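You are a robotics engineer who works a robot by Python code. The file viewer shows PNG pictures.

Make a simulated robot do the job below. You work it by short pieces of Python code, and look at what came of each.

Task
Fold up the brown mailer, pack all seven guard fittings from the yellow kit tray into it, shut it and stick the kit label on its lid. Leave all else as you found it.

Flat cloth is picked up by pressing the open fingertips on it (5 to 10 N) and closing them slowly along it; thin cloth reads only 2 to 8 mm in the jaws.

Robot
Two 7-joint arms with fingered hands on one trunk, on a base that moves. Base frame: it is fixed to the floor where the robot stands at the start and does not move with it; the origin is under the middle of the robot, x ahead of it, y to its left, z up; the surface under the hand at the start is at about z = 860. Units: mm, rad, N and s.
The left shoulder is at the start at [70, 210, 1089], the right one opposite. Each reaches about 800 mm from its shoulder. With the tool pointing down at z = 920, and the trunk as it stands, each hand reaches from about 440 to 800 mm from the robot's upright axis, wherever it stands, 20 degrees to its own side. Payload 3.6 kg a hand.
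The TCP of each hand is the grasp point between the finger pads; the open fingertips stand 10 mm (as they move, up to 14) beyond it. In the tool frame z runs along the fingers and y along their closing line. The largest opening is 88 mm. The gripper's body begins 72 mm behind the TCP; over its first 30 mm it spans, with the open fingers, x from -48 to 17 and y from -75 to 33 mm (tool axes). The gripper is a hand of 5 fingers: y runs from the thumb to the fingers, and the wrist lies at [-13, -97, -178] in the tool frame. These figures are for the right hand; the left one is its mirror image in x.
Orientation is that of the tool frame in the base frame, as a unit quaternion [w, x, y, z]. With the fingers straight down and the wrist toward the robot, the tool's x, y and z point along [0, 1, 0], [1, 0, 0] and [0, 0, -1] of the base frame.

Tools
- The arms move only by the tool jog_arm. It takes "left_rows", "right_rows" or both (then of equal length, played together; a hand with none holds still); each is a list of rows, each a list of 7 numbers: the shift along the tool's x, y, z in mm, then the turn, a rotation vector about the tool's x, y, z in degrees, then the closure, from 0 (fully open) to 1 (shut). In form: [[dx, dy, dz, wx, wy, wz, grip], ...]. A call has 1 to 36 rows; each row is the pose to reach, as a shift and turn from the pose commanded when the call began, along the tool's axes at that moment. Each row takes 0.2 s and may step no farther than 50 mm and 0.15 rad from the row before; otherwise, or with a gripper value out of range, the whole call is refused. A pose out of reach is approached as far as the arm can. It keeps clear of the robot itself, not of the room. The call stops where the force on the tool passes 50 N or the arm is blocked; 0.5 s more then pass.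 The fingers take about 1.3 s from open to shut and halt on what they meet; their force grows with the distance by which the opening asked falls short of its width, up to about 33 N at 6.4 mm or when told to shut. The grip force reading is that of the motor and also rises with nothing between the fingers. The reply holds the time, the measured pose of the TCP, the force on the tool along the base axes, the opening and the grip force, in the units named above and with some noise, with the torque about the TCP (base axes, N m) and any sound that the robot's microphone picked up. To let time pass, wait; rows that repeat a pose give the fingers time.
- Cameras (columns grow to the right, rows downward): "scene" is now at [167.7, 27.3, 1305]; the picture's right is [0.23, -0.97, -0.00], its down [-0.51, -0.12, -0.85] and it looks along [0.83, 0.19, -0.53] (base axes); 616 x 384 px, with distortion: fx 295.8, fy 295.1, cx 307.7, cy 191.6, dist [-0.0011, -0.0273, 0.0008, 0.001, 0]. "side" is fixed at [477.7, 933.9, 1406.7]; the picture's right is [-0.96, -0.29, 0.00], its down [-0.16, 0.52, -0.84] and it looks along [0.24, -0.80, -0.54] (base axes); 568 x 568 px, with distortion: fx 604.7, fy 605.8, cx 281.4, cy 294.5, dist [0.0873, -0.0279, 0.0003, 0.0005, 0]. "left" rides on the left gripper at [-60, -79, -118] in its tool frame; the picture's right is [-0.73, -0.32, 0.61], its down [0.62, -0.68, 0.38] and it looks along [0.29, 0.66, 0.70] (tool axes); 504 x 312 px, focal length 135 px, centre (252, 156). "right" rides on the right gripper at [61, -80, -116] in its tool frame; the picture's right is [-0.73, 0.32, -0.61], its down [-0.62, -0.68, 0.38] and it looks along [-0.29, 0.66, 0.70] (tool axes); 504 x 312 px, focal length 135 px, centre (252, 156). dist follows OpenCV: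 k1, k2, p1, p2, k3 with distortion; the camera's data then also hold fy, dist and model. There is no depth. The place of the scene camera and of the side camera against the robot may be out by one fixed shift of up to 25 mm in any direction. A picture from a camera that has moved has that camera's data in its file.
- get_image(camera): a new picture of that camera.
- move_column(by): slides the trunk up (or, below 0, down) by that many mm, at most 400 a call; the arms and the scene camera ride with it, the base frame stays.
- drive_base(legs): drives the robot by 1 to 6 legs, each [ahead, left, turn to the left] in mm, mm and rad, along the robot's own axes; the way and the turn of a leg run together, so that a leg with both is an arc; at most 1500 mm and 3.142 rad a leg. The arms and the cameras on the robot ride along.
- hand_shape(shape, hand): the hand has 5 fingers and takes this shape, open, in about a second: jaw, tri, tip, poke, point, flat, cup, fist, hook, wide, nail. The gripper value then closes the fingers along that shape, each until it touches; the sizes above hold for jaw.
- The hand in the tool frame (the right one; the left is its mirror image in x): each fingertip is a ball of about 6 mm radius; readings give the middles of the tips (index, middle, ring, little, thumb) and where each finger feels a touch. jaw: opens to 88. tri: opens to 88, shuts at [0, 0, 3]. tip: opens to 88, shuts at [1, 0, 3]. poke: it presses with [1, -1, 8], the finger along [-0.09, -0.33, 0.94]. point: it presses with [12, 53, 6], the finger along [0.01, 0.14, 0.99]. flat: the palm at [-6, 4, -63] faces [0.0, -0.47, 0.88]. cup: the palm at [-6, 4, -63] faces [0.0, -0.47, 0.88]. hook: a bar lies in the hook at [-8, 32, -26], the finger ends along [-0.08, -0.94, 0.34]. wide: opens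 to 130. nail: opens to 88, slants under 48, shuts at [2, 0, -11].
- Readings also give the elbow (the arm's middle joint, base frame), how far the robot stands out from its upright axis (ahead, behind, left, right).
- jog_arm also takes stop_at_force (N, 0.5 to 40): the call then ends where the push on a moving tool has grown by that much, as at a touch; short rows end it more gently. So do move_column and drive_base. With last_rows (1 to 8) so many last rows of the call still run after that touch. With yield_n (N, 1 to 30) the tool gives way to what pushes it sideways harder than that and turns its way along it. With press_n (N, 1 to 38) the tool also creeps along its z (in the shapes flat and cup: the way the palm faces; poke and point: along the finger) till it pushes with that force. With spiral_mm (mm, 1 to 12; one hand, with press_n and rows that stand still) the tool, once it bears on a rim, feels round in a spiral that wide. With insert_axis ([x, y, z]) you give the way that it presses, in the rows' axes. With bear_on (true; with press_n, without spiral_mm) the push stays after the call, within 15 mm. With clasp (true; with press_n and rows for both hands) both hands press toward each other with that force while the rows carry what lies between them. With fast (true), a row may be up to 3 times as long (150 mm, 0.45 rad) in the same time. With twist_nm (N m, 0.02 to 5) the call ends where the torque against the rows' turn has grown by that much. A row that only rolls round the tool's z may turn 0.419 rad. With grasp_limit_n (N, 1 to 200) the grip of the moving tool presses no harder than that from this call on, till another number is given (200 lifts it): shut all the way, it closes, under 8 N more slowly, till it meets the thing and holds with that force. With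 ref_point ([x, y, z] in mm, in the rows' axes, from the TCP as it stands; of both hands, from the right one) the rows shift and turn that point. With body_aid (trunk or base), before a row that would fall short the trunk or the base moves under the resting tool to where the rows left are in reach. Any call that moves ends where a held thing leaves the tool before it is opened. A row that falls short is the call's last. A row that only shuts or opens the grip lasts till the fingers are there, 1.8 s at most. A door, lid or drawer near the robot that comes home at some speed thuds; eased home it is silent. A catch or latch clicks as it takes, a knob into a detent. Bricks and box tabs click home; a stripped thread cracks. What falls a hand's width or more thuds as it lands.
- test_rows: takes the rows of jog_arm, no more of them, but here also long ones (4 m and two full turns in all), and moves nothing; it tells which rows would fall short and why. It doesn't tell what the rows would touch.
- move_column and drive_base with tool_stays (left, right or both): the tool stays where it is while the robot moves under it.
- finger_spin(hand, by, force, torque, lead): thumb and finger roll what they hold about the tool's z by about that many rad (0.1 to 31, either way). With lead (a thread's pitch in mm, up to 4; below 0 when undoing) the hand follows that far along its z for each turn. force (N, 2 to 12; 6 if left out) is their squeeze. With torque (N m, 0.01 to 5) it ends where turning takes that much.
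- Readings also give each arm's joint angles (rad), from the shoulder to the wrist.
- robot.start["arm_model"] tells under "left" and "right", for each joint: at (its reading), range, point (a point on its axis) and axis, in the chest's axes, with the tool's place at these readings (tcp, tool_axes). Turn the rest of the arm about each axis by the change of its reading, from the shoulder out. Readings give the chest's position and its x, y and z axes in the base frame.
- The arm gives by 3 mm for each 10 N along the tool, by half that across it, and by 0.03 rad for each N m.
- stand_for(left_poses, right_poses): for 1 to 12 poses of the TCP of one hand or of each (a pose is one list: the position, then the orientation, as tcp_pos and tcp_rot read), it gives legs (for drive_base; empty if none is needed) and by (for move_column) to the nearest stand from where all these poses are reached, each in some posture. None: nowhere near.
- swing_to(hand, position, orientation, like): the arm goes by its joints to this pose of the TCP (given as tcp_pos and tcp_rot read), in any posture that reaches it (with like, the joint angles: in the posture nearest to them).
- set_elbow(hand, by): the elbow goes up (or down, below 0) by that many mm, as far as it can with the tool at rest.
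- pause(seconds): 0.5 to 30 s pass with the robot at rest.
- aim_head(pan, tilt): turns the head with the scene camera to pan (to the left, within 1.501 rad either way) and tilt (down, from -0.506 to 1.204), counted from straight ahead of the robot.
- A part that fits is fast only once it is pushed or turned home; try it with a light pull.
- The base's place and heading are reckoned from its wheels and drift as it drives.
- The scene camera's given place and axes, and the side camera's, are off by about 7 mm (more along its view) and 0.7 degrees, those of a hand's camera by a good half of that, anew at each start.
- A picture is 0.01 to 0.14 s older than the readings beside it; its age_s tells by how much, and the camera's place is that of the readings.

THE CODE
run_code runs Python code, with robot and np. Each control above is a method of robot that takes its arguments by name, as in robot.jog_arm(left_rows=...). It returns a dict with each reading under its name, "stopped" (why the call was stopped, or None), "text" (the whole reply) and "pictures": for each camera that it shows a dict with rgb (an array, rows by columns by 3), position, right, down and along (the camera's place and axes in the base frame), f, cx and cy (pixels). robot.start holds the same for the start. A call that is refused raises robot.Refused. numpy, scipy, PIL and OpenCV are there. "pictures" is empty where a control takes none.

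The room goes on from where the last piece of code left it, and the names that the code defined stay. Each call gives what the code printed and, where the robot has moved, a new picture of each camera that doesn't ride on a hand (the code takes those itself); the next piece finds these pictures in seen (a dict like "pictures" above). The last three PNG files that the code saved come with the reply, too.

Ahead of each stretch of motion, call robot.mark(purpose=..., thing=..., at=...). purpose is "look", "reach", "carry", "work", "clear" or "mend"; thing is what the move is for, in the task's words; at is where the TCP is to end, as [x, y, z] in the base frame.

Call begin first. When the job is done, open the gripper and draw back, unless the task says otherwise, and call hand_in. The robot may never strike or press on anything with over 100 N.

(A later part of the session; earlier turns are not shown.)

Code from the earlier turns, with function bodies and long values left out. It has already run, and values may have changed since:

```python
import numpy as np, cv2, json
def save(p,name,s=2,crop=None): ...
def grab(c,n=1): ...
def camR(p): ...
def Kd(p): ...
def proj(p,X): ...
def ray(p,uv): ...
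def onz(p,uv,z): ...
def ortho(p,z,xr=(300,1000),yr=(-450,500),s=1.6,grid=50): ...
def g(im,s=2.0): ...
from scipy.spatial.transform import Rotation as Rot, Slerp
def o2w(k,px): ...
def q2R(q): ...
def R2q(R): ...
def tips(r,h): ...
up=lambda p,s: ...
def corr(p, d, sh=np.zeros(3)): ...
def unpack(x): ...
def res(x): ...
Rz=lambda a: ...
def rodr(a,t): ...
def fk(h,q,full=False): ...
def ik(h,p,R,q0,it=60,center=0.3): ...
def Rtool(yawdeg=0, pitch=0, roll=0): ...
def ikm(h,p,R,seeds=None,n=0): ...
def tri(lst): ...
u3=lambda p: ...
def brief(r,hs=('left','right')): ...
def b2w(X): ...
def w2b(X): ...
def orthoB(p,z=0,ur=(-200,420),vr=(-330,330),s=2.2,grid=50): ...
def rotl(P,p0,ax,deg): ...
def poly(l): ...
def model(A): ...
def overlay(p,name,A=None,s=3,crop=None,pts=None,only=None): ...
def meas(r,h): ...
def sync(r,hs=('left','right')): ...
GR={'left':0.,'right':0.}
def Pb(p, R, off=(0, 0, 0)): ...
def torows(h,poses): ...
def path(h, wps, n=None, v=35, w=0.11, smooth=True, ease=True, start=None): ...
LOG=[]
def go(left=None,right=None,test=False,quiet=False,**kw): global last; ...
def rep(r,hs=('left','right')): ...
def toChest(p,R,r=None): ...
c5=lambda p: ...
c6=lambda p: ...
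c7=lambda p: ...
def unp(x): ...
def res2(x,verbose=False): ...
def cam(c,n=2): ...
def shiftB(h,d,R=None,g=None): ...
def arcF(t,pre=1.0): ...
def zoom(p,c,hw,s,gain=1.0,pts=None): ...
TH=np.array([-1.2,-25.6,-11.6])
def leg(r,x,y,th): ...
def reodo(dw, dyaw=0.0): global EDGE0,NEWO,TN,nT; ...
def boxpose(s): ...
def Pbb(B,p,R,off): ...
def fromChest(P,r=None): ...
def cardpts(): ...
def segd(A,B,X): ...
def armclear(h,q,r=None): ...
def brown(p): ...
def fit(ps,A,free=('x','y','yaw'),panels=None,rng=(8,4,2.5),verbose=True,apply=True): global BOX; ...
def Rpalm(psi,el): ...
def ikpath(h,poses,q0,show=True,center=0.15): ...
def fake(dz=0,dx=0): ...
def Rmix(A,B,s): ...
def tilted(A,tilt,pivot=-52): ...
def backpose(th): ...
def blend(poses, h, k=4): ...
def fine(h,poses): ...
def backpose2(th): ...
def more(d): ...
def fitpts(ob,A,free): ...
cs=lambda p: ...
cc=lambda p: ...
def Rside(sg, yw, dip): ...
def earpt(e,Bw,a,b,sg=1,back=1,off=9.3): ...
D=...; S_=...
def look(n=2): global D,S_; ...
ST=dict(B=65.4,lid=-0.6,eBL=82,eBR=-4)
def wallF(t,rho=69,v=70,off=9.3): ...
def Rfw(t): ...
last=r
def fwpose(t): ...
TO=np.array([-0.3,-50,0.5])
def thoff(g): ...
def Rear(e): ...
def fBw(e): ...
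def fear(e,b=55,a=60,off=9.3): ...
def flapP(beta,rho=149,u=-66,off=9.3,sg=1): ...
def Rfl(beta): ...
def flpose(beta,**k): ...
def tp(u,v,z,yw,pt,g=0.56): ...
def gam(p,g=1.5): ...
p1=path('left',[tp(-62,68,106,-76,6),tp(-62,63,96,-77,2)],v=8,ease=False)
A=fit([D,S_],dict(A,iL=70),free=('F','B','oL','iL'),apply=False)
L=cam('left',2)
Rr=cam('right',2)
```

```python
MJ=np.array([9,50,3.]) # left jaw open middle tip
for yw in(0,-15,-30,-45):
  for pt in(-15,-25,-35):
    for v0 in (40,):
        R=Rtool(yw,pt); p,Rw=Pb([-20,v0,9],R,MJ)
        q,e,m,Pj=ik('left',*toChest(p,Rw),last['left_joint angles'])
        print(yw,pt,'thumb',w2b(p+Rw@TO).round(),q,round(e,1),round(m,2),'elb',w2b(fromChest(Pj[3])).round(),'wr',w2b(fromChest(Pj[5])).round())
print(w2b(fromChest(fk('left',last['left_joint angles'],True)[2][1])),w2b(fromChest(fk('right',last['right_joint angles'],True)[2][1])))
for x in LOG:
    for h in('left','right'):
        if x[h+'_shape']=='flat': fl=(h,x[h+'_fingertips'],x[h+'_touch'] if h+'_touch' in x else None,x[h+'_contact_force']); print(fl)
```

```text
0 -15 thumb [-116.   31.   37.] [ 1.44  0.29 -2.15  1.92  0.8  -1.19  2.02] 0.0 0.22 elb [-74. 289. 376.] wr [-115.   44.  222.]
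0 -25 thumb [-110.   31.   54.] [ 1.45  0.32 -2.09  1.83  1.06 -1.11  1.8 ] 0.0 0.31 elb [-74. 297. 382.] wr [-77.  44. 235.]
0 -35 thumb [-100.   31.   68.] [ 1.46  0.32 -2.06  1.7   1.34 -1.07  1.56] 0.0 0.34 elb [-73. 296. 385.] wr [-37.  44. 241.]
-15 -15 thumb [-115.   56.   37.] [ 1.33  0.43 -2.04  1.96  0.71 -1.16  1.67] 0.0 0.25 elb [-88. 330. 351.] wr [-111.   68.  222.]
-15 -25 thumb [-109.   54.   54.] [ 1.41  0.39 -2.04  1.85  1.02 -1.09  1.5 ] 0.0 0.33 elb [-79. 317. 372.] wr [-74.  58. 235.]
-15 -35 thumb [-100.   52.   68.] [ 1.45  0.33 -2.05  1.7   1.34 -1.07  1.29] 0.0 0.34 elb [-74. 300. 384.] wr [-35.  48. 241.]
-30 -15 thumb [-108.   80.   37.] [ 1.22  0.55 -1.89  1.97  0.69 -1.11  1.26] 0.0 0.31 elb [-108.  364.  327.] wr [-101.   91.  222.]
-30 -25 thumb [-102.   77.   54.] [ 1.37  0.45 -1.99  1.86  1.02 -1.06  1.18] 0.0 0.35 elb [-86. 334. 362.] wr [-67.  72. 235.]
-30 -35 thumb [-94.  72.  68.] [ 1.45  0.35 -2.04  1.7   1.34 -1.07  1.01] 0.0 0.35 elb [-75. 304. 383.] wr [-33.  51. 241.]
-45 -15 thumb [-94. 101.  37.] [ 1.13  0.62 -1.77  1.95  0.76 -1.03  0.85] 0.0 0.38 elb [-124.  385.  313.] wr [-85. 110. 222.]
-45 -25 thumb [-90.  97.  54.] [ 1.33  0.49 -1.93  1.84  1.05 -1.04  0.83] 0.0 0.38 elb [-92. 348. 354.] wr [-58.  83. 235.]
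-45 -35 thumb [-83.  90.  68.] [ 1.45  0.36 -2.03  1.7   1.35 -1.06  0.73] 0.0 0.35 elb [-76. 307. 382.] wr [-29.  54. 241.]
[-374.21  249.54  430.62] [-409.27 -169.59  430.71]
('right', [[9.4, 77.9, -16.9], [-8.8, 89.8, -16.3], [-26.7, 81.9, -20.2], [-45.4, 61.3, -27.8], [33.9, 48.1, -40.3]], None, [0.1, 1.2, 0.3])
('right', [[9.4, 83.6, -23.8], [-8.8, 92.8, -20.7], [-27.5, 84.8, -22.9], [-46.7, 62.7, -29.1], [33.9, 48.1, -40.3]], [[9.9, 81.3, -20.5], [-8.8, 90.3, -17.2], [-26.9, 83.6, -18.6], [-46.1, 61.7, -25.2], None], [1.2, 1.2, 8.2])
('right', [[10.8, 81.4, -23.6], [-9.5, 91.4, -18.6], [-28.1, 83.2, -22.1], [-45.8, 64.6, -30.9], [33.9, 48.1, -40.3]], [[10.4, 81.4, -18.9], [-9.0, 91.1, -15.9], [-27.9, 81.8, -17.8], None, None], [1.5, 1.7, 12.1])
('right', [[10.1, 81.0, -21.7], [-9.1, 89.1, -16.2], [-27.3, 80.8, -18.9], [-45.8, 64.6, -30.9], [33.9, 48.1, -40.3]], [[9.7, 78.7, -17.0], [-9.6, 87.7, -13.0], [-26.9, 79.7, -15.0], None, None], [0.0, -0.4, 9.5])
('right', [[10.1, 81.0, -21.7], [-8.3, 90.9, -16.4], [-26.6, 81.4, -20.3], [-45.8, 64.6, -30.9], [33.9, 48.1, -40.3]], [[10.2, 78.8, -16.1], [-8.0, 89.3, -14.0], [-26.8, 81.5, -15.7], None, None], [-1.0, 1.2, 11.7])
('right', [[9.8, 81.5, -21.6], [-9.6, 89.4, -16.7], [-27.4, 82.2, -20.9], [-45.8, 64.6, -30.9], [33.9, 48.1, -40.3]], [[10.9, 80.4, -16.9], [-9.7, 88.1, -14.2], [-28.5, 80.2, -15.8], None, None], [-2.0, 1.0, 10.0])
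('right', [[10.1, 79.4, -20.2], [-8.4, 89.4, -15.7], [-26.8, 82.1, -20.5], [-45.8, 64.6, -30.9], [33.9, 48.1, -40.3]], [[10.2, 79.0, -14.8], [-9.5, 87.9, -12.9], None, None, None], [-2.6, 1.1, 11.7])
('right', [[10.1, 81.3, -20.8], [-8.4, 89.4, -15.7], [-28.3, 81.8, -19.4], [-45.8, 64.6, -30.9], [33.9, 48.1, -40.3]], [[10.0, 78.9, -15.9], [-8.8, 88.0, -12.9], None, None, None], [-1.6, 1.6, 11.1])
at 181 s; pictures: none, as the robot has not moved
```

```python
wps=[tp(-63,80,124,-74,6),tp(-70,110,147,-64,8),tp(-100,114,158,-48,2),(*Pb([-85,68,150],Rtool(-26,-12)),0.3)]
p1=path('left',wps,v=22)
print(len(p1)); go(left=p1,test=True)
robot.mark(purpose="clear",thing="mailer left side flap",at=[float(x) for x in p1[-1][0]])
r=go(left=p1)
robot.mark(purpose="reach",thing="mailer base and front wall",at=[float(x) for x in b2w([-63,56,32])])
r=robot.hand_shape(shape='jaw',hand='left'); last=r; sync(r,['left']); GR['left']=0.; rep(r)
look()
A=fit([D,S_],dict(ST,F=62,oL=58,iL=36),free=('F','B','oL','iL'),apply=False)
overlay(gam(D),'o2.png',A,4,(340,180,568,500)); overlay(S_,'o3.png',A,4,(150,110,450,290))
```

```text
13
every row is in reach
left fingertips at the last pose, as now bent (base frame): [[364.0, 247.0, 1019.0], [346.0, 261.0, 1054.0], [349.0, 275.0, 1060.0], [352.0, 285.0, 1066.0], [317.0, 262.0, 1031.0]]
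t=184.4 stopped=None
 right_still pressing with: 34
 right_touch: [[8.1, 23.5, 8.9], [-7.7, 21.1, 9.3], -, -, [3.3, -22.9, 8.6]]
 left joints allow a turn about the tool's z of: [2.793, -2.269]
 left: tcpB=[-86.06  68.74 149.9 ] cmdB=[-85.  68. 150.] F_B=[-0.93 -0.17 -0.3 ] w=61.3 g=0.1
   idx=[-52.94  53.44 145.43] mid=[-77.93  72.31 189.55] thumb=[-117.83   84.86  160.72] q=[1.325, 0.672, -1.66, 2.318, 0.845, -1.412, 1.337] elb=[268.3, 576.3, 1228.5]
t=185.3 stopped=None
 right_still pressing with: 34
 right_touch: [[7.8, 23.1, 8.8], [-7.7, 20.5, 9.4], -, -, [2.8, -22.9, 8.6]]
 left: tcpB=[-86.13  68.95 149.9 ] cmdB=[-86.13  68.95 149.9 ] F_B=[-1.12  0.67  1.2 ] w=79.5 g=0.1
   idx=[-46.85  43.84 137.41] mid=[-44.4   60.55 136.5 ] thumb=[-128.73   89.98  159.19] q=[1.325, 0.672, -1.658, 2.318, 0.845, -1.412, 1.337] elb=[268.3, 576.3, 1228.5]
 right: tcpB=[ 37.1  -37.44   8.5 ] cmdB=[ 37.13 -36.82  -0.71] F_B=[-0.21  0.64 33.6 ] w=34.9 g=0.8
   idx=[ 38.54 -14.97   5.98] mid=[ 51.03 -19.89   6.4 ] thumb=[ 31.2  -56.86   6.52] q=[1.592, 0.269, -2.522, 1.412, 0.129, 0.199, 1.426] elb=[362.4, -74.1, 1277.6]
fit {'F': 63.8, 'B': 64.1, 'oL': 49.3, 'iL': -37.4} n [133, 99] mad 0.41
at 185 s; pictures: scene, side, o2.png, o3.png
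```

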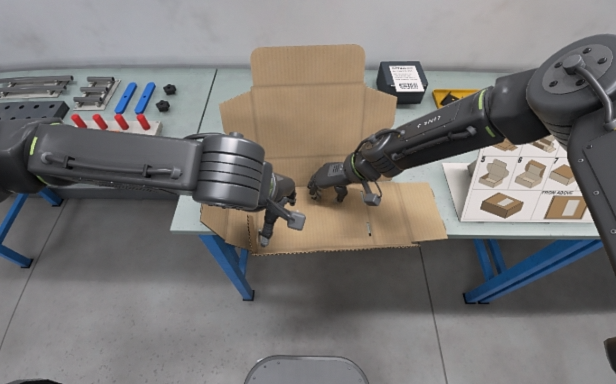

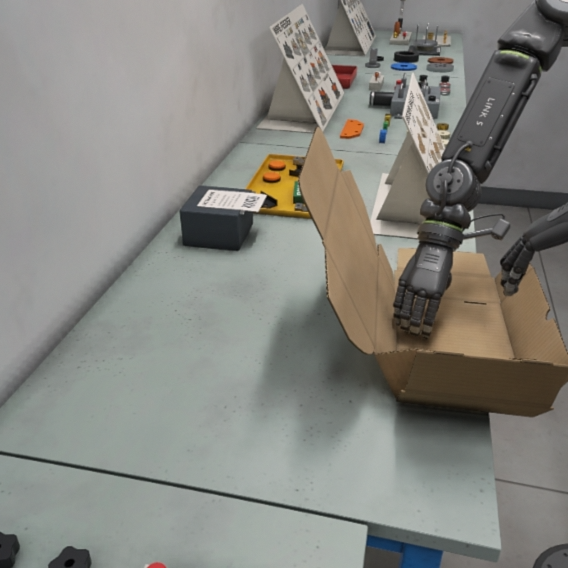

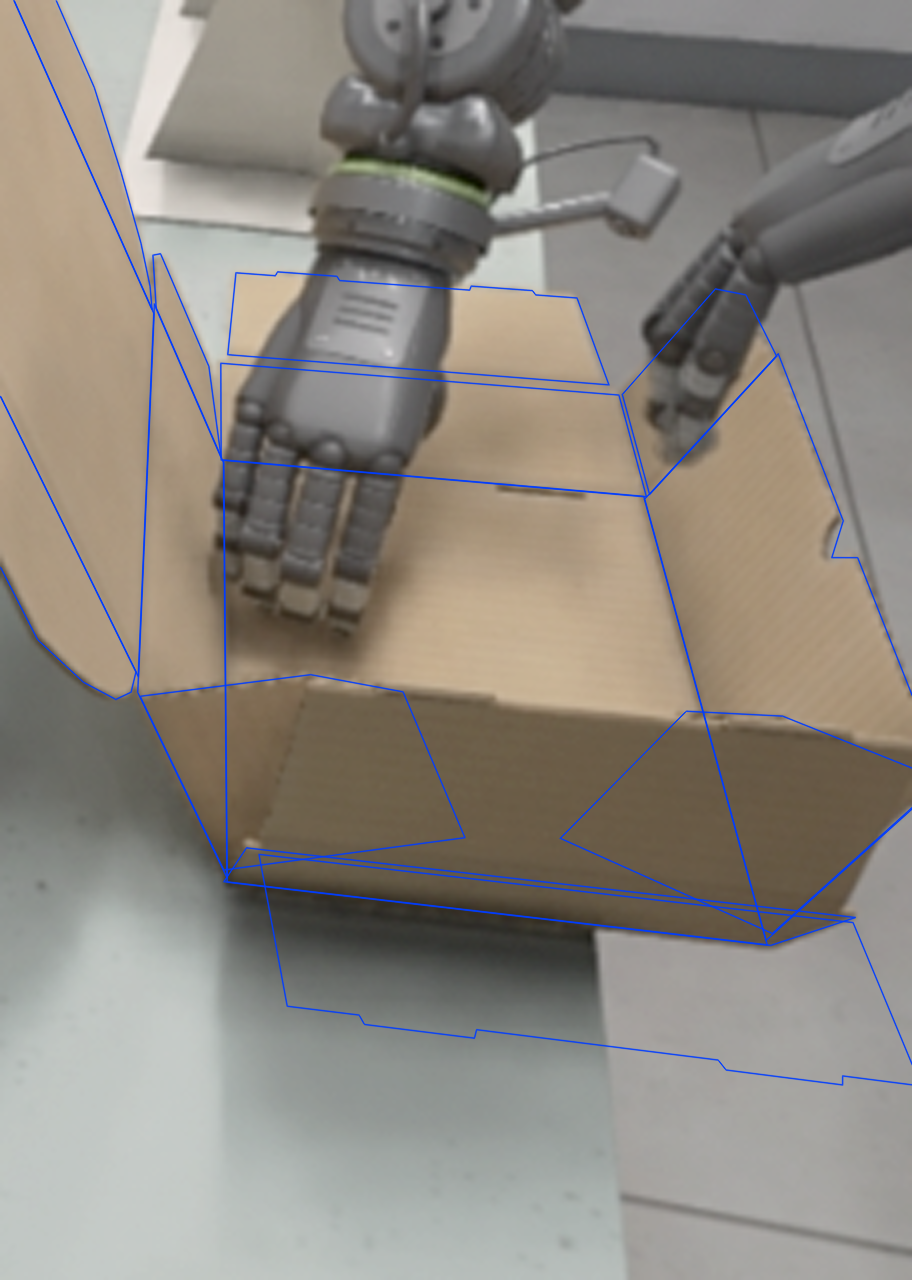

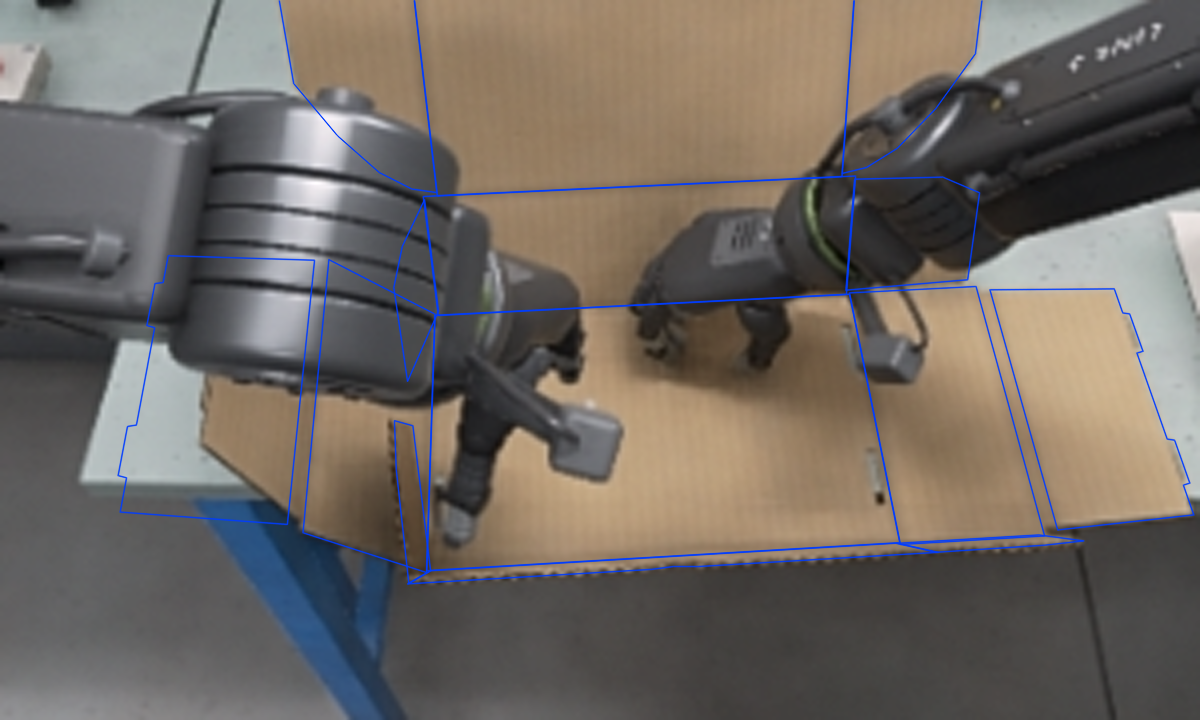

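```python
A=fitpts([(D,'iL',10,up((312,683),4)+[340,180]),(S_,'iL',1,up((203,443),4)+[150,110]),(D,'oL',2,up((247,845),4)+[340,180])],dict(A,iL=30),('oL','iL'))
ST.update(F=63.8,B=64.1,oL=A['oL'],iL=A['iL'])
def jt(u,v,z,yw,pt,g=0.): return (*Pb([u,v,z],Rtool(yw,pt),TO),g)
wps=[jt(-138,78,100,-22,-14),jt(-135,70,60,-19,-17),jt(-118,68,57,-18,-21),jt(-108,68,57,-18,-25.5)]
p1=path('left',wps,v=22,w=0.07)
for p in p1: print(w2b(p[0]+p[1]@TO).round(),w2b(p[0]+p[1]@MJ).round())
go(left=p1,test=True)
robot.mark(purpose="work",thing="mailer front wall and base",at=[float(x) for x in p1[-1][0]])
r=go(left=p1)
look()
A=fit([D,S_],dict(ST,F=86),free=('F','x','y','yaw'),apply=False)
overlay(gam(D),'o2.png',A,4,(340,180,568,500))
```

```text
{'oL': 49.8, 'iL': 23.5} 0.38
[-132.   89.  153.] [-40.  55. 129.]
[-135.   85.  138.] [-43.  54. 113.]
[-137.   81.  117.] [-44.  52.  92.]
[-138.   77.   97.] [-45.  50.  70.]
[-137.   73.   74.] [-44.  48.  44.]
[-134.   70.   59.] [-41.  48.  27.]
[-117.   68.   57.] [-27.  48.  18.]
[-110.   68.   57.] [-21.  49.  14.]
[-108.   68.   57.] [-20.  49.  12.]
every row is in reach
left fingertips at the last pose, as now bent (base frame): [[402.0, 233.0, 877.0], [404.0, 247.0, 876.0], [407.0, 261.0, 879.0], [412.0, 273.0, 893.0], [317.0, 253.0, 921.0]]
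t=187.9 stopped=None
 left_touch: [-, -, -, -, [-0.3, -47.2, -14.6]]
 right_still pressing with: 34
 right_touch: [[8.3, 23.6, 9.1], [-7.3, 19.6, 9.4], -, -, [3.0, -22.9, 9.6]]
 left joints allow a turn about the tool's z of: [2.094, -1.222]
 left: tcpB=[-65.41  54.41  40.5 ] cmdB=[-64.78  54.27  35.93] F_B=[-4.43  2.16 13.4 ] w=87.0 g=0.0
   idx=[-28.51  36.61  17.19] mid=[-22.04  50.81  15.63] thumb=[-114.3    71.03   68.1 ] q=[1.372, 0.449, -1.97, 1.88, 1.026, -1.134, 1.389] elb=[303.6, 518.0, 1228.3]
fit {'F': 93.8, 'x': 0.2, 'y': 0.4, 'yaw': -0.2} n [117, 113] mad 0.35
at 188 s; pictures: scene, side, o2.png
```

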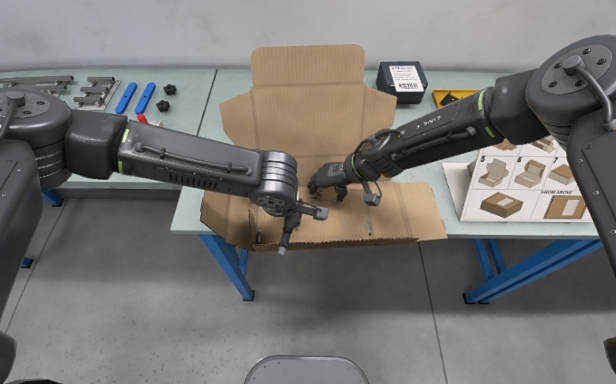

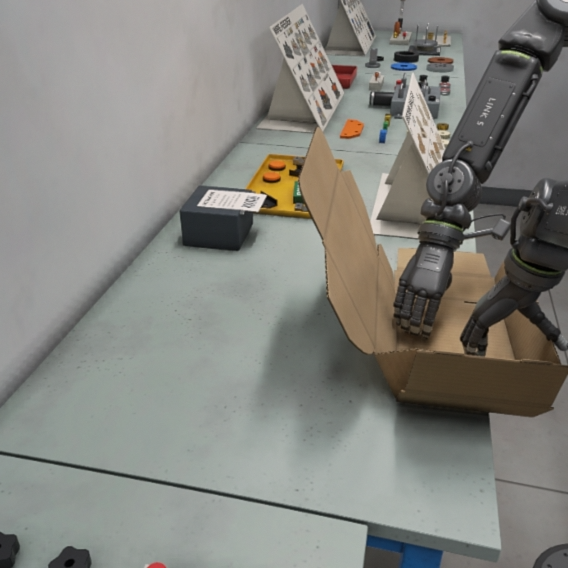

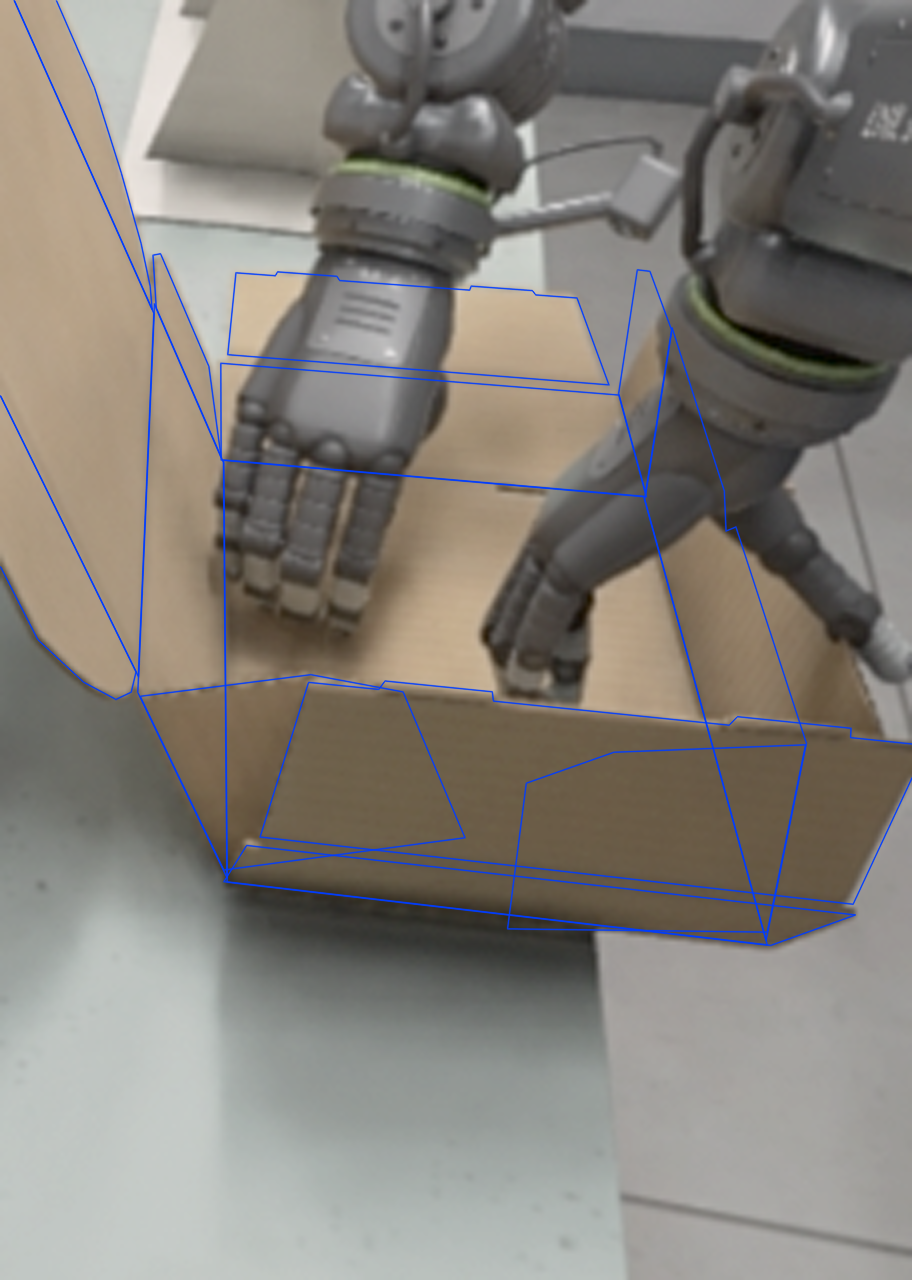

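```python
p,R=meas(r,'left'); print('thumb tool',r['left_fingertips'][4],'edge',w2b(p+R@[-0.3,-47.2,-14.6]))
def jm(u,v,z,yw,pt,g=0.): return (*Pb([u,v,z],Rtool(yw,pt),MJ),g)
p1=path('left',[jm(-18,49,11,-18,-38.5)],w=0.06,ease=False)
for p in p1: print(w2b(p[0]+p[1]@TO).round(),w2b(p[0]+p[1]@MJ).round(),w2b(p[0]+p[1]@[0,-44,-12]).round())
go(left=p1,test=True)
r=go(left=p1)
look()
A=fit([D,S_],dict(ST,F=86),free=('F',),panels=('F','eFR'),apply=False,rng=(5,3,2))
overlay(gam(D),'o2.png',A,4,(340,180,568,500));overlay(S_,'o3.png',A,4,(150,110,450,290))
```

```text
thumb tool [0.8, -58.5, -2.1] edge [-99.74  65.19  74.36]
[-105.   67.   62.] [-20.  49.  11.] [-94.  64.  70.]
[-101.   66.   66.] [-19.  49.  11.] [-90.  63.  74.]
[-98.  65.  71.] [-18.  49.  11.] [-86.  61.  78.]
[-94.  64.  75.] [-18.  49.  11.] [-82.  60.  81.]
every row is in reach
left fingertips at the last pose, as now bent (base frame): [[404.0, 233.0, 877.0], [409.0, 248.0, 876.0], [413.0, 260.0, 877.0], [424.0, 272.0, 891.0], [328.0, 252.0, 944.0]]
t=189.4 stopped=None
 left_touch: [-, -, -, -, [-2.5, -37.2, -8.8]]
 right_still pressing with: 34
 right_touch: [[8.2, 22.1, 9.1], [-6.9, 20.1, 8.5], -, -, [2.7, -23.1, 9.6]]
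 left joints allow a turn about the tool's z of: [1.571, -0.873]
 left: tcpB=[-57.18  52.    47.2 ] cmdB=[-56.22  51.96  44.47] F_B=[-4.65  0.68  4.9 ] w=85.0 g=0.1
   idx=[-25.92  36.33  16.12] mid=[-19.89  50.36  13.73] thumb=[-94.41  62.13  74.41] q=[1.37, 0.382, -1.915, 1.67, 1.354, -1.196, 1.129] elb=[312.5, 501.7, 1227.3]
fit {'F': 91.9} n [12, 7] mad 0.25
at 189 s; pictures: scene, side, o2.png, o3.png
```

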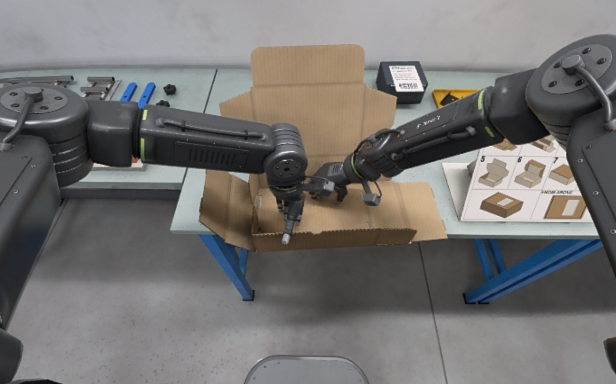

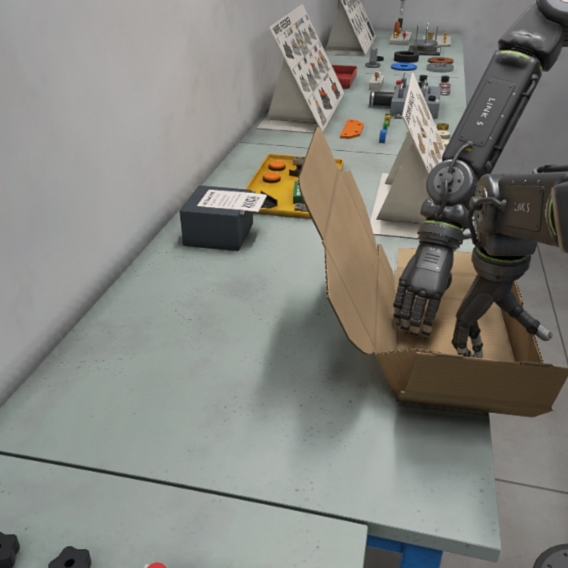

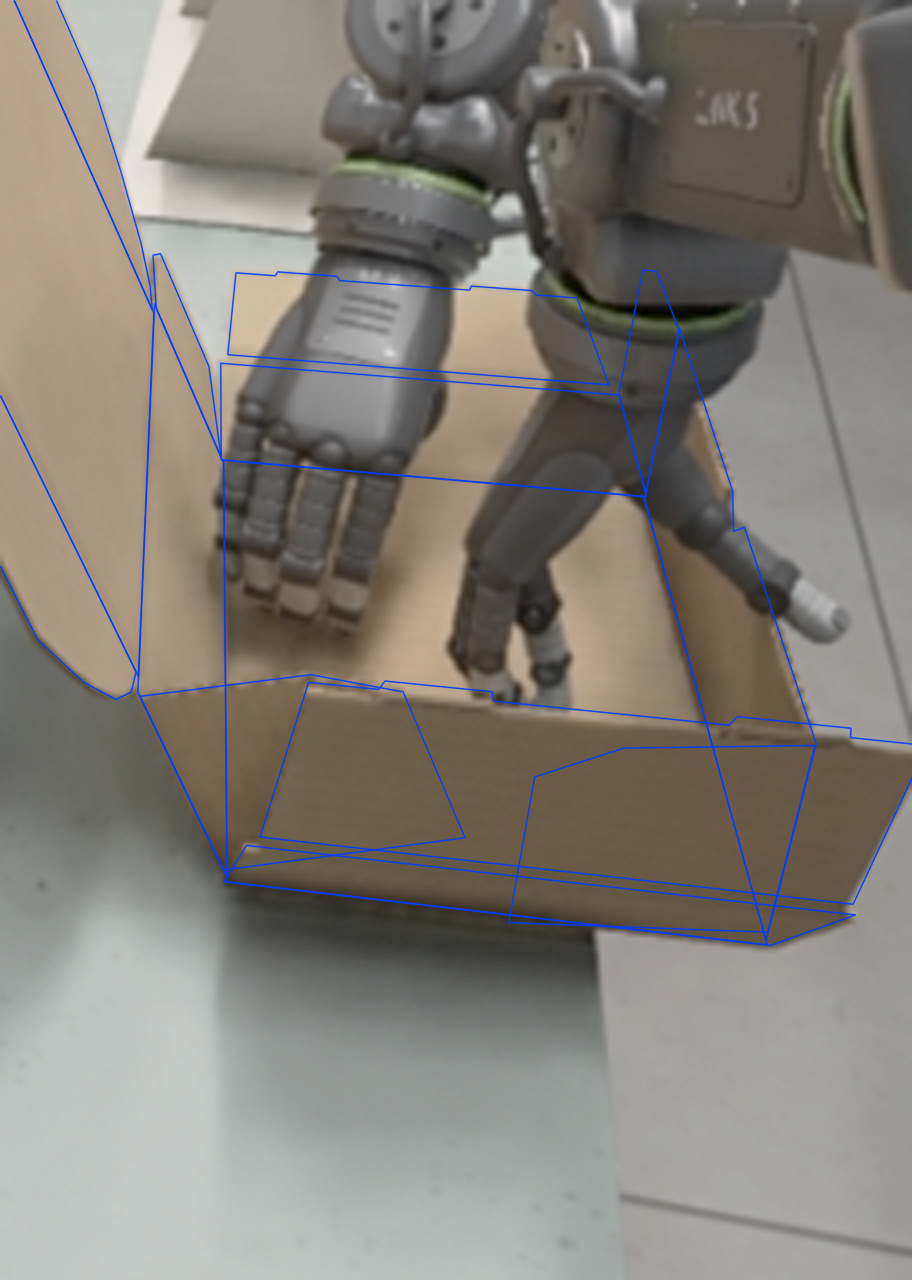

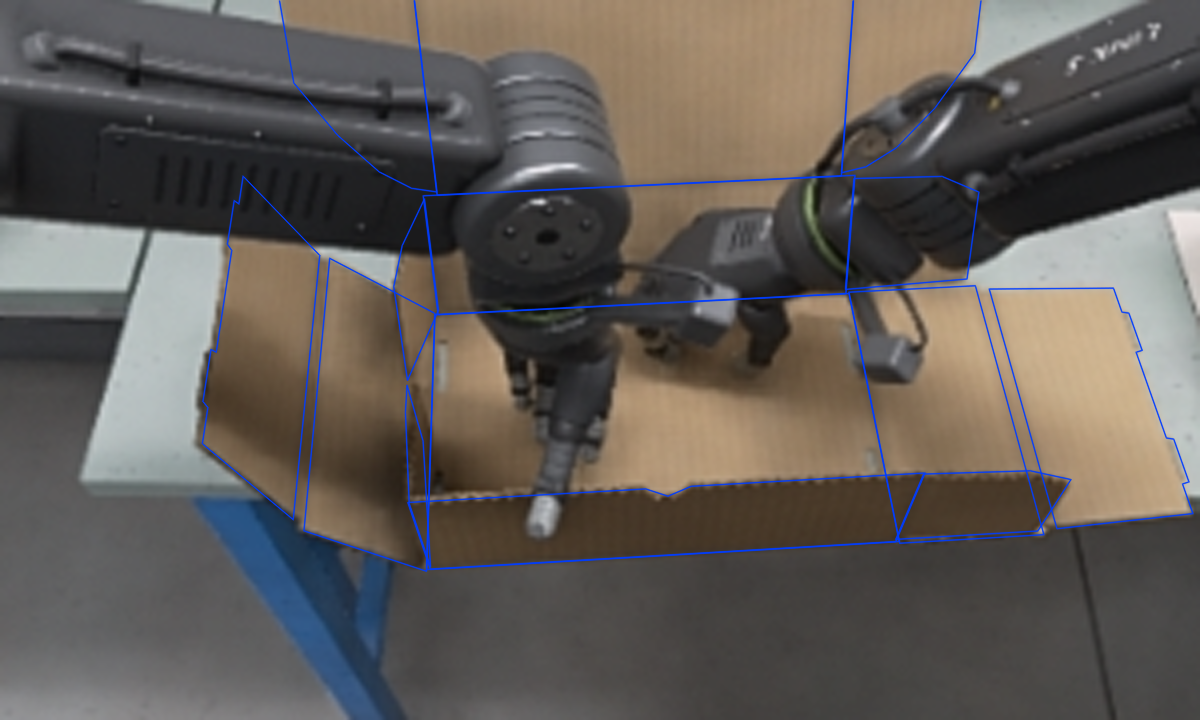

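```python
wps=[jt(-108,62,77,-9,-23),(*Pb([-77,60,59],Rtool(-1,-11)),0.12),(*Pb([-84,60,47],Rtool(0,-10)),0.5),(*Pb([-82,60,45],Rtool(0,-10)),0.8)]
p1=path('left',wps,v=20,w=0.1)+[(*Pb([-82,60,45],Rtool(0,-10)),1.0)]
for p in p1: print(w2b(p[0]+p[1]@[0,-50+44*p[2],1]).round(),w2b(p[0]).round(),round(p[2],2))
go(left=p1,test=True)
_=ikpath('left',p1[::3],last['left_joint angles'])
```

```text
[-95.  64.  76.] [-56.  52.  46.] 0.0
[-98.  64.  77.] [-57.  53.  50.] 0.0
[-102.   63.   78.] [-59.  54.  55.] 0.0
[-106.   63.   78.] [-61.  55.  57.] 0.0
[-110.   62.   75.] [-64.  56.  58.] 0.02
[-115.   62.   71.] [-70.  58.  59.] 0.07
[-120.   61.   68.] [-76.  60.  59.] 0.11
[-119.   61.   62.] [-80.  60.  56.] 0.25
[-114.   60.   53.] [-84.  60.  49.] 0.43
[-107.   60.   49.] [-84.  60.  46.] 0.6
[-100.   60.   47.] [-83.  60.  45.] 0.74
[-97.  60.  47.] [-82.  60.  45.] 0.8
[-88.  60.  45.] [-82.  60.  45.] 1.0
every row is in reach
left fingertips at the last pose, as now bent (base frame): [[389.0, 250.0, 898.0], [390.0, 265.0, 898.0], [390.0, 278.0, 900.0], [388.0, 291.0, 917.0], [298.0, 239.0, 915.0]]
[ 1.43  0.37 -2.    1.69  1.37 -1.12  1.18] 0.0 0.29 elb [-78. 311. 379.] wr [-24.  55. 247.]
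[ 1.5   0.42 -2.07  1.91  1.08 -1.1   1.58] 0.0 0.32 elb [-79. 327. 397.] wr [-72.  69. 260.]
[ 1.52  0.4  -2.17  2.1   0.75 -1.24  2.05] 0.0 0.17 elb [-77. 320. 402.] wr [-133.   74.  253.]
[ 1.51  0.35 -2.22  2.11  0.68 -1.27  2.17] 0.0 0.14 elb [-75. 308. 396.] wr [-148.   73.  238.]
[ 1.52  0.34 -2.24  2.1   0.69 -1.26  2.17] 0.0 0.16 elb [-74. 305. 399.] wr [-146.   73.  237.]
at 189 s; pictures: scene, side
```

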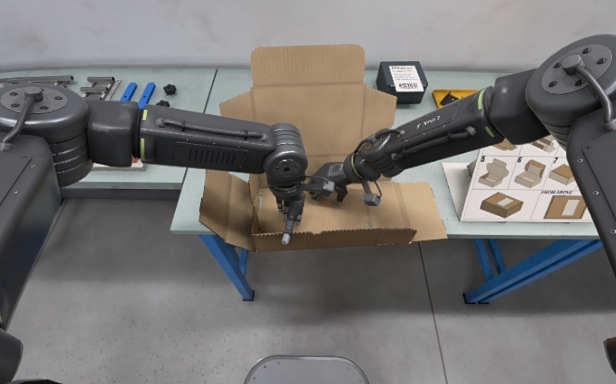

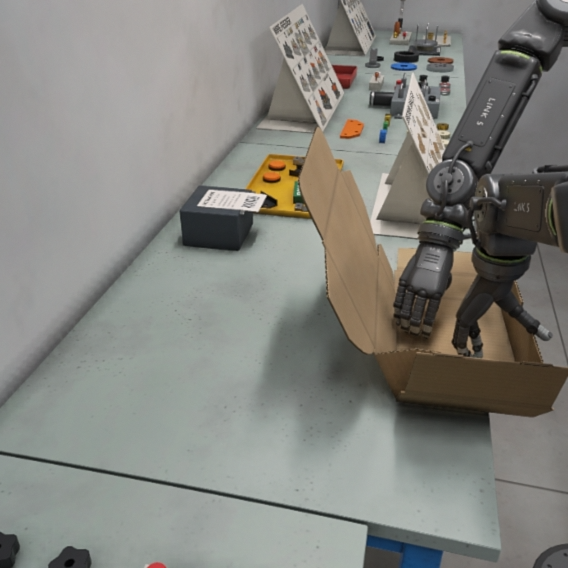

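```python
Rp=Rtool(0,-4)
wps=[jt(-108,62,77,-9,-23),(*Pb([-77,60,60],Rtool(-1,-10)),0.12),(*Pb([-84,60,48],Rp),0.5),(*Pb([-82.5,60,46],Rp),0.8)]
p1=path('left',wps,v=20,w=0.1)+[(*Pb([-82.5,60,46],Rp),1.0)]
go(left=p1,test=True)
robot.mark(purpose="reach",thing="mailer front wall",at=[float(x) for x in p1[-1][0]])
r=go(left=p1,grasp_limit_n=200)
look()
A=fit([D,S_],dict(ST,F=90),free=('F','x','y','yaw'),apply=False,rng=(5,3,2))
overlay(gam(D),'o2.png',A,4,(340,180,568,500));overlay(S_,'o3.png',A,4,(150,110,450,290))
```

```text
every row is in reach
left fingertips at the last pose, as now bent (base frame): [[390.0, 250.0, 904.0], [390.0, 265.0, 904.0], [390.0, 278.0, 907.0], [387.0, 291.0, 923.0], [297.0, 239.0, 911.0]]
t=193.3 stopped=None
 left_touch: [[-3.6, 3.7, 2.4], [8.8, 3.6, 2.1], [22.8, 3.9, 1.3], [35.3, 3.0, -9.9], [-1.8, 1.5, -1.1]]
 right_still pressing with: 34
 right_touch: [[8.6, 22.8, 9.6], [-8.5, 19.6, 8.1], -, -, [3.0, -22.9, 8.8]]
 left joints allow a turn about the tool's z of: [1.396, -1.047]
 left: tcpB=[-81.07  60.03  46.8 ] cmdB=[-82.5  60.   46. ] F_B=[0.96 1.07 0.7 ] w=8.0 g=33.0
   idx=[-74.38  55.12  44.96] mid=[-73.62  67.82  44.26] thumb=[-85.38  58.83  48.3 ] q=[1.487, 0.328, -2.243, 2.147, 0.559, -1.379, 2.25] elb=[319.1, 487.6, 1251.0]
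fit {'F': 92.4, 'x': 0.1, 'y': 0.9, 'yaw': -0.1} n [139, 126] mad 0.44
at 193 s; pictures: scene, side, o2.png, o3.png
```

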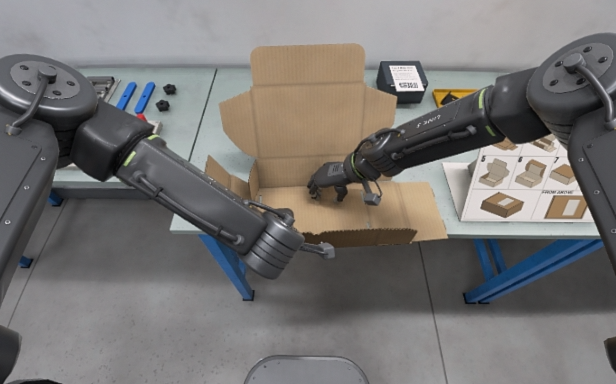

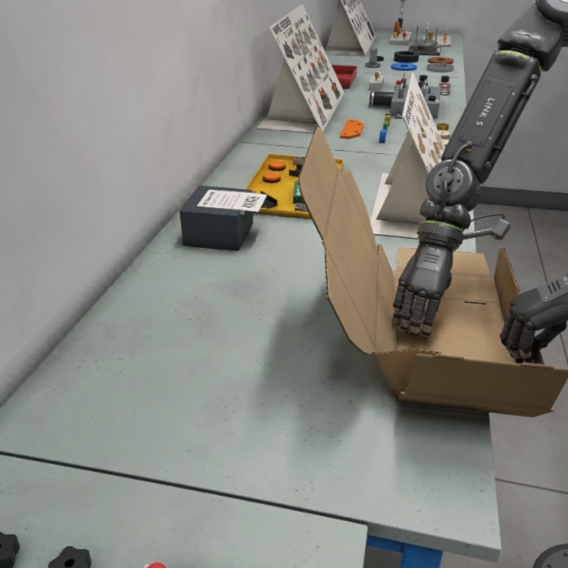

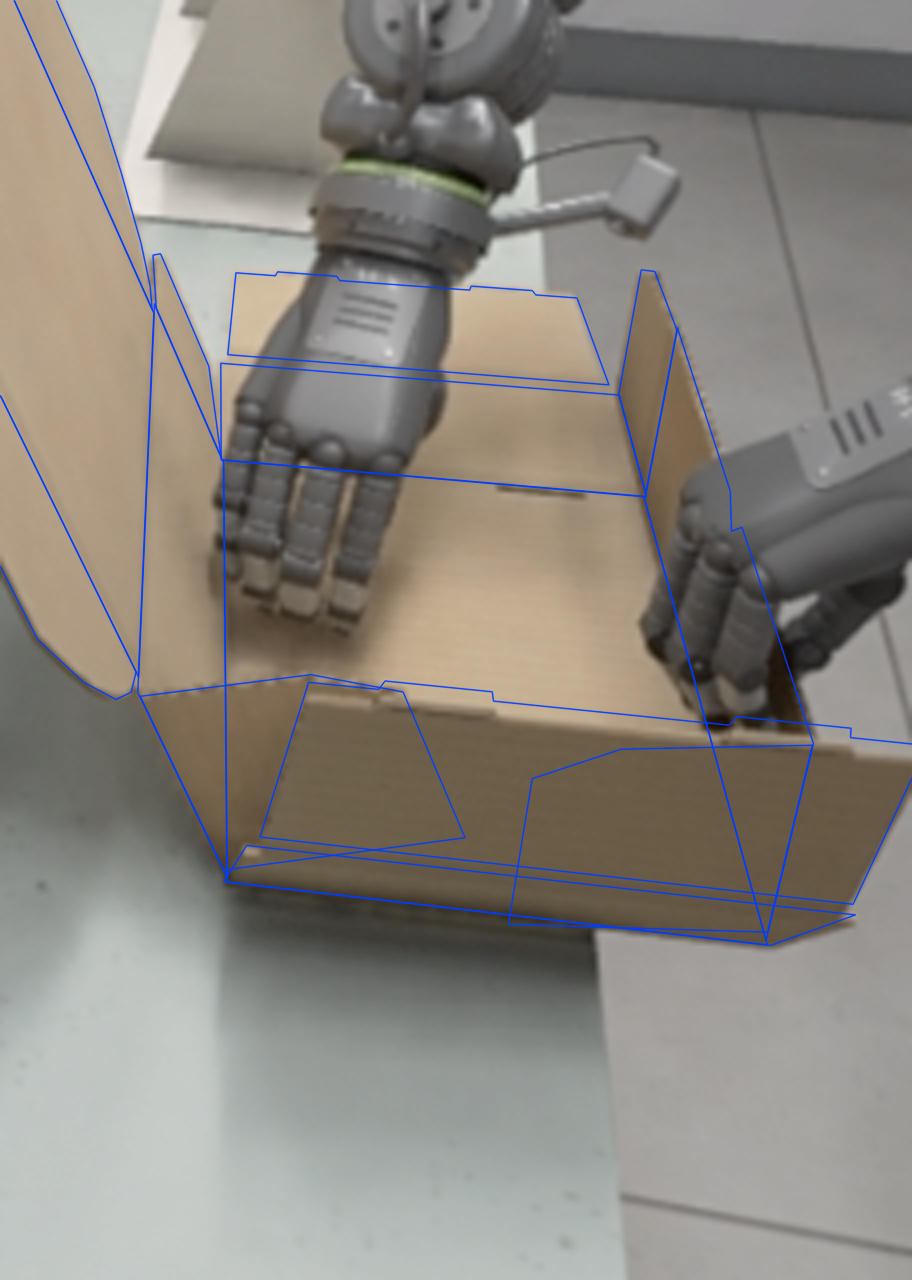

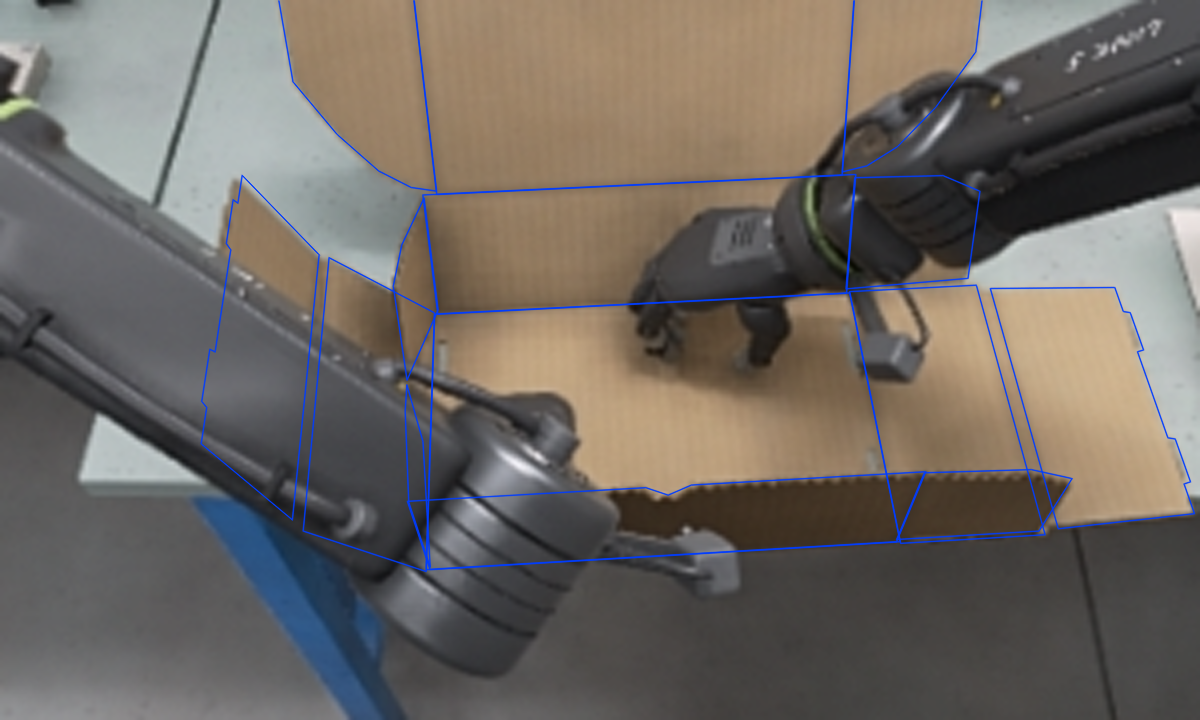

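```python
ST.update(F=92.4,oL=47)
IXR=np.array([0.1,48.7,2.0]); TOR=TO*[-1,1,1]; THR=TH*[-1,1,1]
def bBw(e): return np.interp(e,[-5,5,20,50,90,130,160],[64,75,85,82,72,62,55])
def Rbe(e): return Rtool(np.interp(e,[0,90,160],[12,16,16]),np.interp(e,[0,90,160],[13,12,8]))
def bear(e,a=58,b=57,off=9.3): return (*Pb(earpt(e,bBw(e),a,b,-1,1,off),Rbe(e),IXR),0.)
hov=(*Pb([88,-190,108],Rtool(14,14),IXR),0.)
qn=np.array(last['right_joint angles'])
for seed in([1.0,0.5,-1.5,1.5,1.0,-0.6,0.8],[0.4,0.4,-0.8,1.6,0.5,-0.8,0.8],qn):
    q,e,m,Pj=ik('right',*toChest(*hov[:2]),seed); print(q,round(e,1),round(m,2),w2b(fromChest(Pj[3])).round(),armclear('right',q)[0])
wps=[(*Pb([33,-45,60],Rtool(70,-6)),0.5),(*Pb([28,-110,115],Rtool(48,-2)),0.25),hov]
p1=path('right',wps,v=30,w=0.11); print(len(p1))
_=ikpath('right',p1,qn)
go(right=p1,test=True)
```

```text
[ 0.84  1.07 -1.31  1.98  0.38 -0.69  1.  ] 0.0 0.54 [-299. -436.  322.] {'up': np.float64(321.08642642641746), 'fore': np.float64(137.09527257047614), 'hand': np.float64(77.241919156256), 'cam': np.float64(188.4304818787173)}
[ 0.45  0.96 -0.8   1.98  0.47 -0.8   0.66] 0.0 0.54 [-327. -416.  264.] {'up': np.float64(318.3261083834933), 'fore': np.float64(137.10178915522096), 'hand': np.float64(77.24380186943819), 'cam': np.float64(188.43048187871744)}
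[ 1.11  1.09 -1.63  1.98  0.3  -0.65  1.2 ] 0.0 0.54 [-281. -440.  354.] {'up': np.float64(321.63043743655254), 'fore': np.float64(137.09350621550539), 'hand': np.float64(77.24167254993436), 'cam': np.float64(188.43048187871736)}
14
[ 1.61  0.26 -2.53  1.42  0.03  0.19  1.54] 0.0 0.04 elb [-114. -257.  418.] wr [  18. -130.  190.]
[ 1.7   0.25 -2.56  1.49 -0.08  0.19  1.72] 6.5 0.01 elb [-114. -254.  444.] wr [  18. -124.  218.]
[ 1.79  0.24 -2.56  1.55 -0.26  0.2   1.96] 28.2 0.01 elb [-115. -251.  473.] wr [  20. -114.  252.]
[ 1.86  0.28 -2.56  1.64 -0.35  0.13  2.13] 43.4 0.01 elb [-123. -263.  493.] wr [  10. -120.  275.]
[ 1.94  0.33 -2.56  1.74 -0.36  0.07  2.23] 78.0 0.01 elb [-134. -277.  516.] wr [  -0. -129.  302.]
[ 2.02  0.38 -2.56  1.82 -0.27  0.01  2.2 ] 119.9 0.01 elb [-146. -291.  534.] wr [ -11. -137.  325.]
[ 2.05  0.44 -2.56  1.88 -0.01 -0.06  1.97] 140.1 0.01 elb [-156. -307.  539.] wr [ -21. -148.  333.]
[ 1.99  0.56 -2.56  1.9   0.37 -0.17  1.55] 79.0 0.01 elb [-169. -340.  518.] wr [ -33. -182.  313.]
[ 1.9   0.72 -2.52  1.93  0.51 -0.29  1.32] 0.0 0.05 elb [-190. -378.  486.] wr [ -52. -215.  286.]
[ 1.73  0.89 -2.3   1.96  0.56 -0.43  1.15] 0.0 0.27 elb [-218. -411.  446.] wr [ -63. -226.  280.]
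[ 1.53  1.   -2.07  1.98  0.51 -0.53  1.11] 0.0 0.5 elb [-243. -428.  409.] wr [ -73. -234.  271.]
[ 1.35  1.05 -1.88  1.98  0.41 -0.59  1.16] 0.0 0.53 elb [-262. -436.  384.] wr [ -81. -241.  261.]
[ 1.22  1.08 -1.76  1.98  0.32 -0.63  1.21] 0.0 0.53 elb [-273. -439.  367.] wr [ -86. -246.  252.]
[ 1.14  1.09 -1.67  1.98  0.29 -0.64  1.22] 0.0 0.54 elb [-279. -440.  358.] wr [ -88. -247.  247.]
right hand would fall short: row 6, 7, 8, 9, 10, 11, 12, 13, 14 (row 6: joint 3, 7 at its end (1 is at the shoulder); short by 12.0 mm and 0.052 rad; another posture of the arm reaches the last pose; with body_aid the robot looks for a place from which the rows are in reach)
right fingertips at the last pose, as now bent (base frame): [[522.0, 18.0, 959.0], [527.0, 5.0, 959.0], [535.0, -7.0, 962.0], [539.0, -19.0, 972.0], [486.0, -2.0, 950.0]]
at 193 s; pictures: scene, side
```

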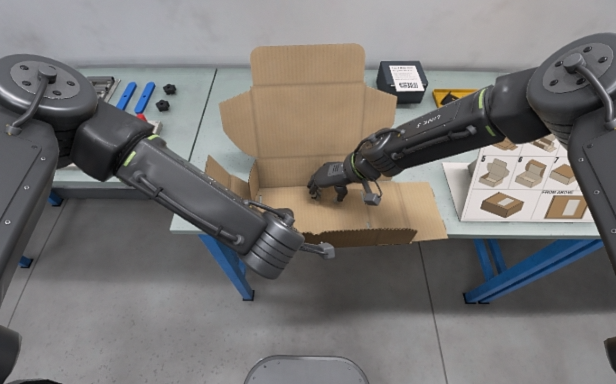

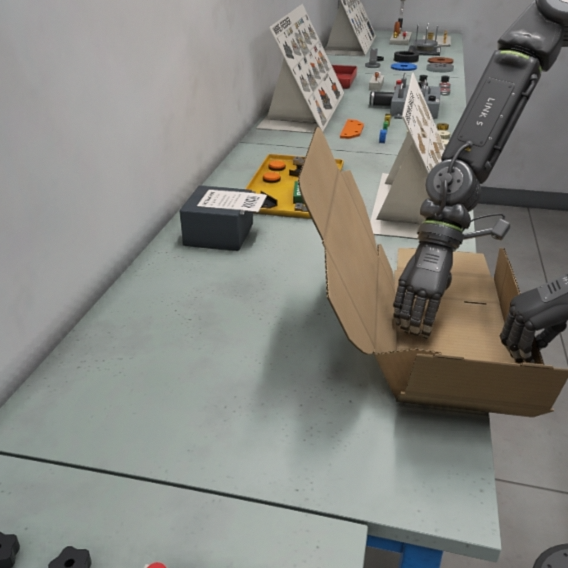

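```python
def jpath(h,q0,q1,n,g0,g1,start=None,end=None):
    out=[]
    def P(q):
        p,R=fk(h,q); Rc=np.array(last['chest axes']).T
        return fromChest(p),Rc@R
    pa,Ra=P(q0); pb,Rb=P(q1)
    for i in range(1,n+1):
        s=i/n; s=0.5*s+0.5*(3*s*s-2*s**3); p,R=P(q0*(1-s)+q1*s)
        if start is not None: p=p+(start[0]-pa)*(1-s); R=Rot.from_rotvec(Rot.from_matrix(start[1]@Ra.T).as_rotvec()*(1-s)).as_matrix()@R
        if end is not None: p=p+(end[0]-pb)*s; R=Rot.from_rotvec(Rot.from_matrix(end[1]@Rb.T).as_rotvec()*s).as_matrix()@R
        out.append((p,R,g0*(1-s)+g1*s))
    return out
lift=(*Pb([33,-52,45],Rtool(70,0)),0.6)
q0,e,m,_=ik('right',*toChest(*lift[:2]),qn,center=0.1); print(q0,e)
q1=np.array([1.11,1.09,-1.63,1.98,0.3,-0.65,1.2])
pj=jpath('right',q0,q1,12,0.6,0.,lift,hov)
for p in pj: print(w2b(p[0]).round(),w2b(p[0]+p[1]@[-23,50-44*p[2],0]).round(),w2b(p[0]+p[1]@[-40,60-44*p[2],-30]).round())
p1=path('right',[lift],n=2,ease=False)+pj
go(right=p1,test=True)
```

```text
[ 1.7   0.34 -2.53  1.54 -0.04  0.18  1.62] 3.379977207713812e-13
[ 32. -45.  45.] [ 62. -31.  46.] [ 82. -30.  76.]
[ 31. -39.  47.] [ 63. -25.  49.] [ 82. -26.  79.]
[ 32. -35.  50.] [ 67. -22.  54.] [ 85. -27.  84.]
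[ 35. -37.  55.] [ 72. -25.  61.] [ 89. -33.  91.]
[ 40. -45.  61.] [ 79. -35.  68.] [ 95. -46.  99.]
[ 45. -60.  68.] [ 87. -53.  76.] [101. -66. 107.]
[ 49. -81.  74.] [ 94. -77.  84.] [106. -92. 114.]
[  51. -106.   80.] [  98. -106.   91.] [ 109. -122.  121.]
[  51. -133.   86.] [ 100. -137.   97.] [ 109. -153.  127.]
[  49. -160.   90.] [  99. -166.  102.] [ 107. -183.  133.]
[  45. -184.   95.] [  97. -192.  107.] [ 104. -208.  138.]
[  42. -202.   98.] [  94. -212.  110.] [ 101. -228.  142.]
every row is in reach
right fingertips at the last pose, as now bent (base frame): [[522.0, 18.0, 959.0], [527.0, 5.0, 959.0], [535.0, -7.0, 962.0], [539.0, -19.0, 972.0], [486.0, -2.0, 950.0]]
at 193 s; pictures: scene, side
```

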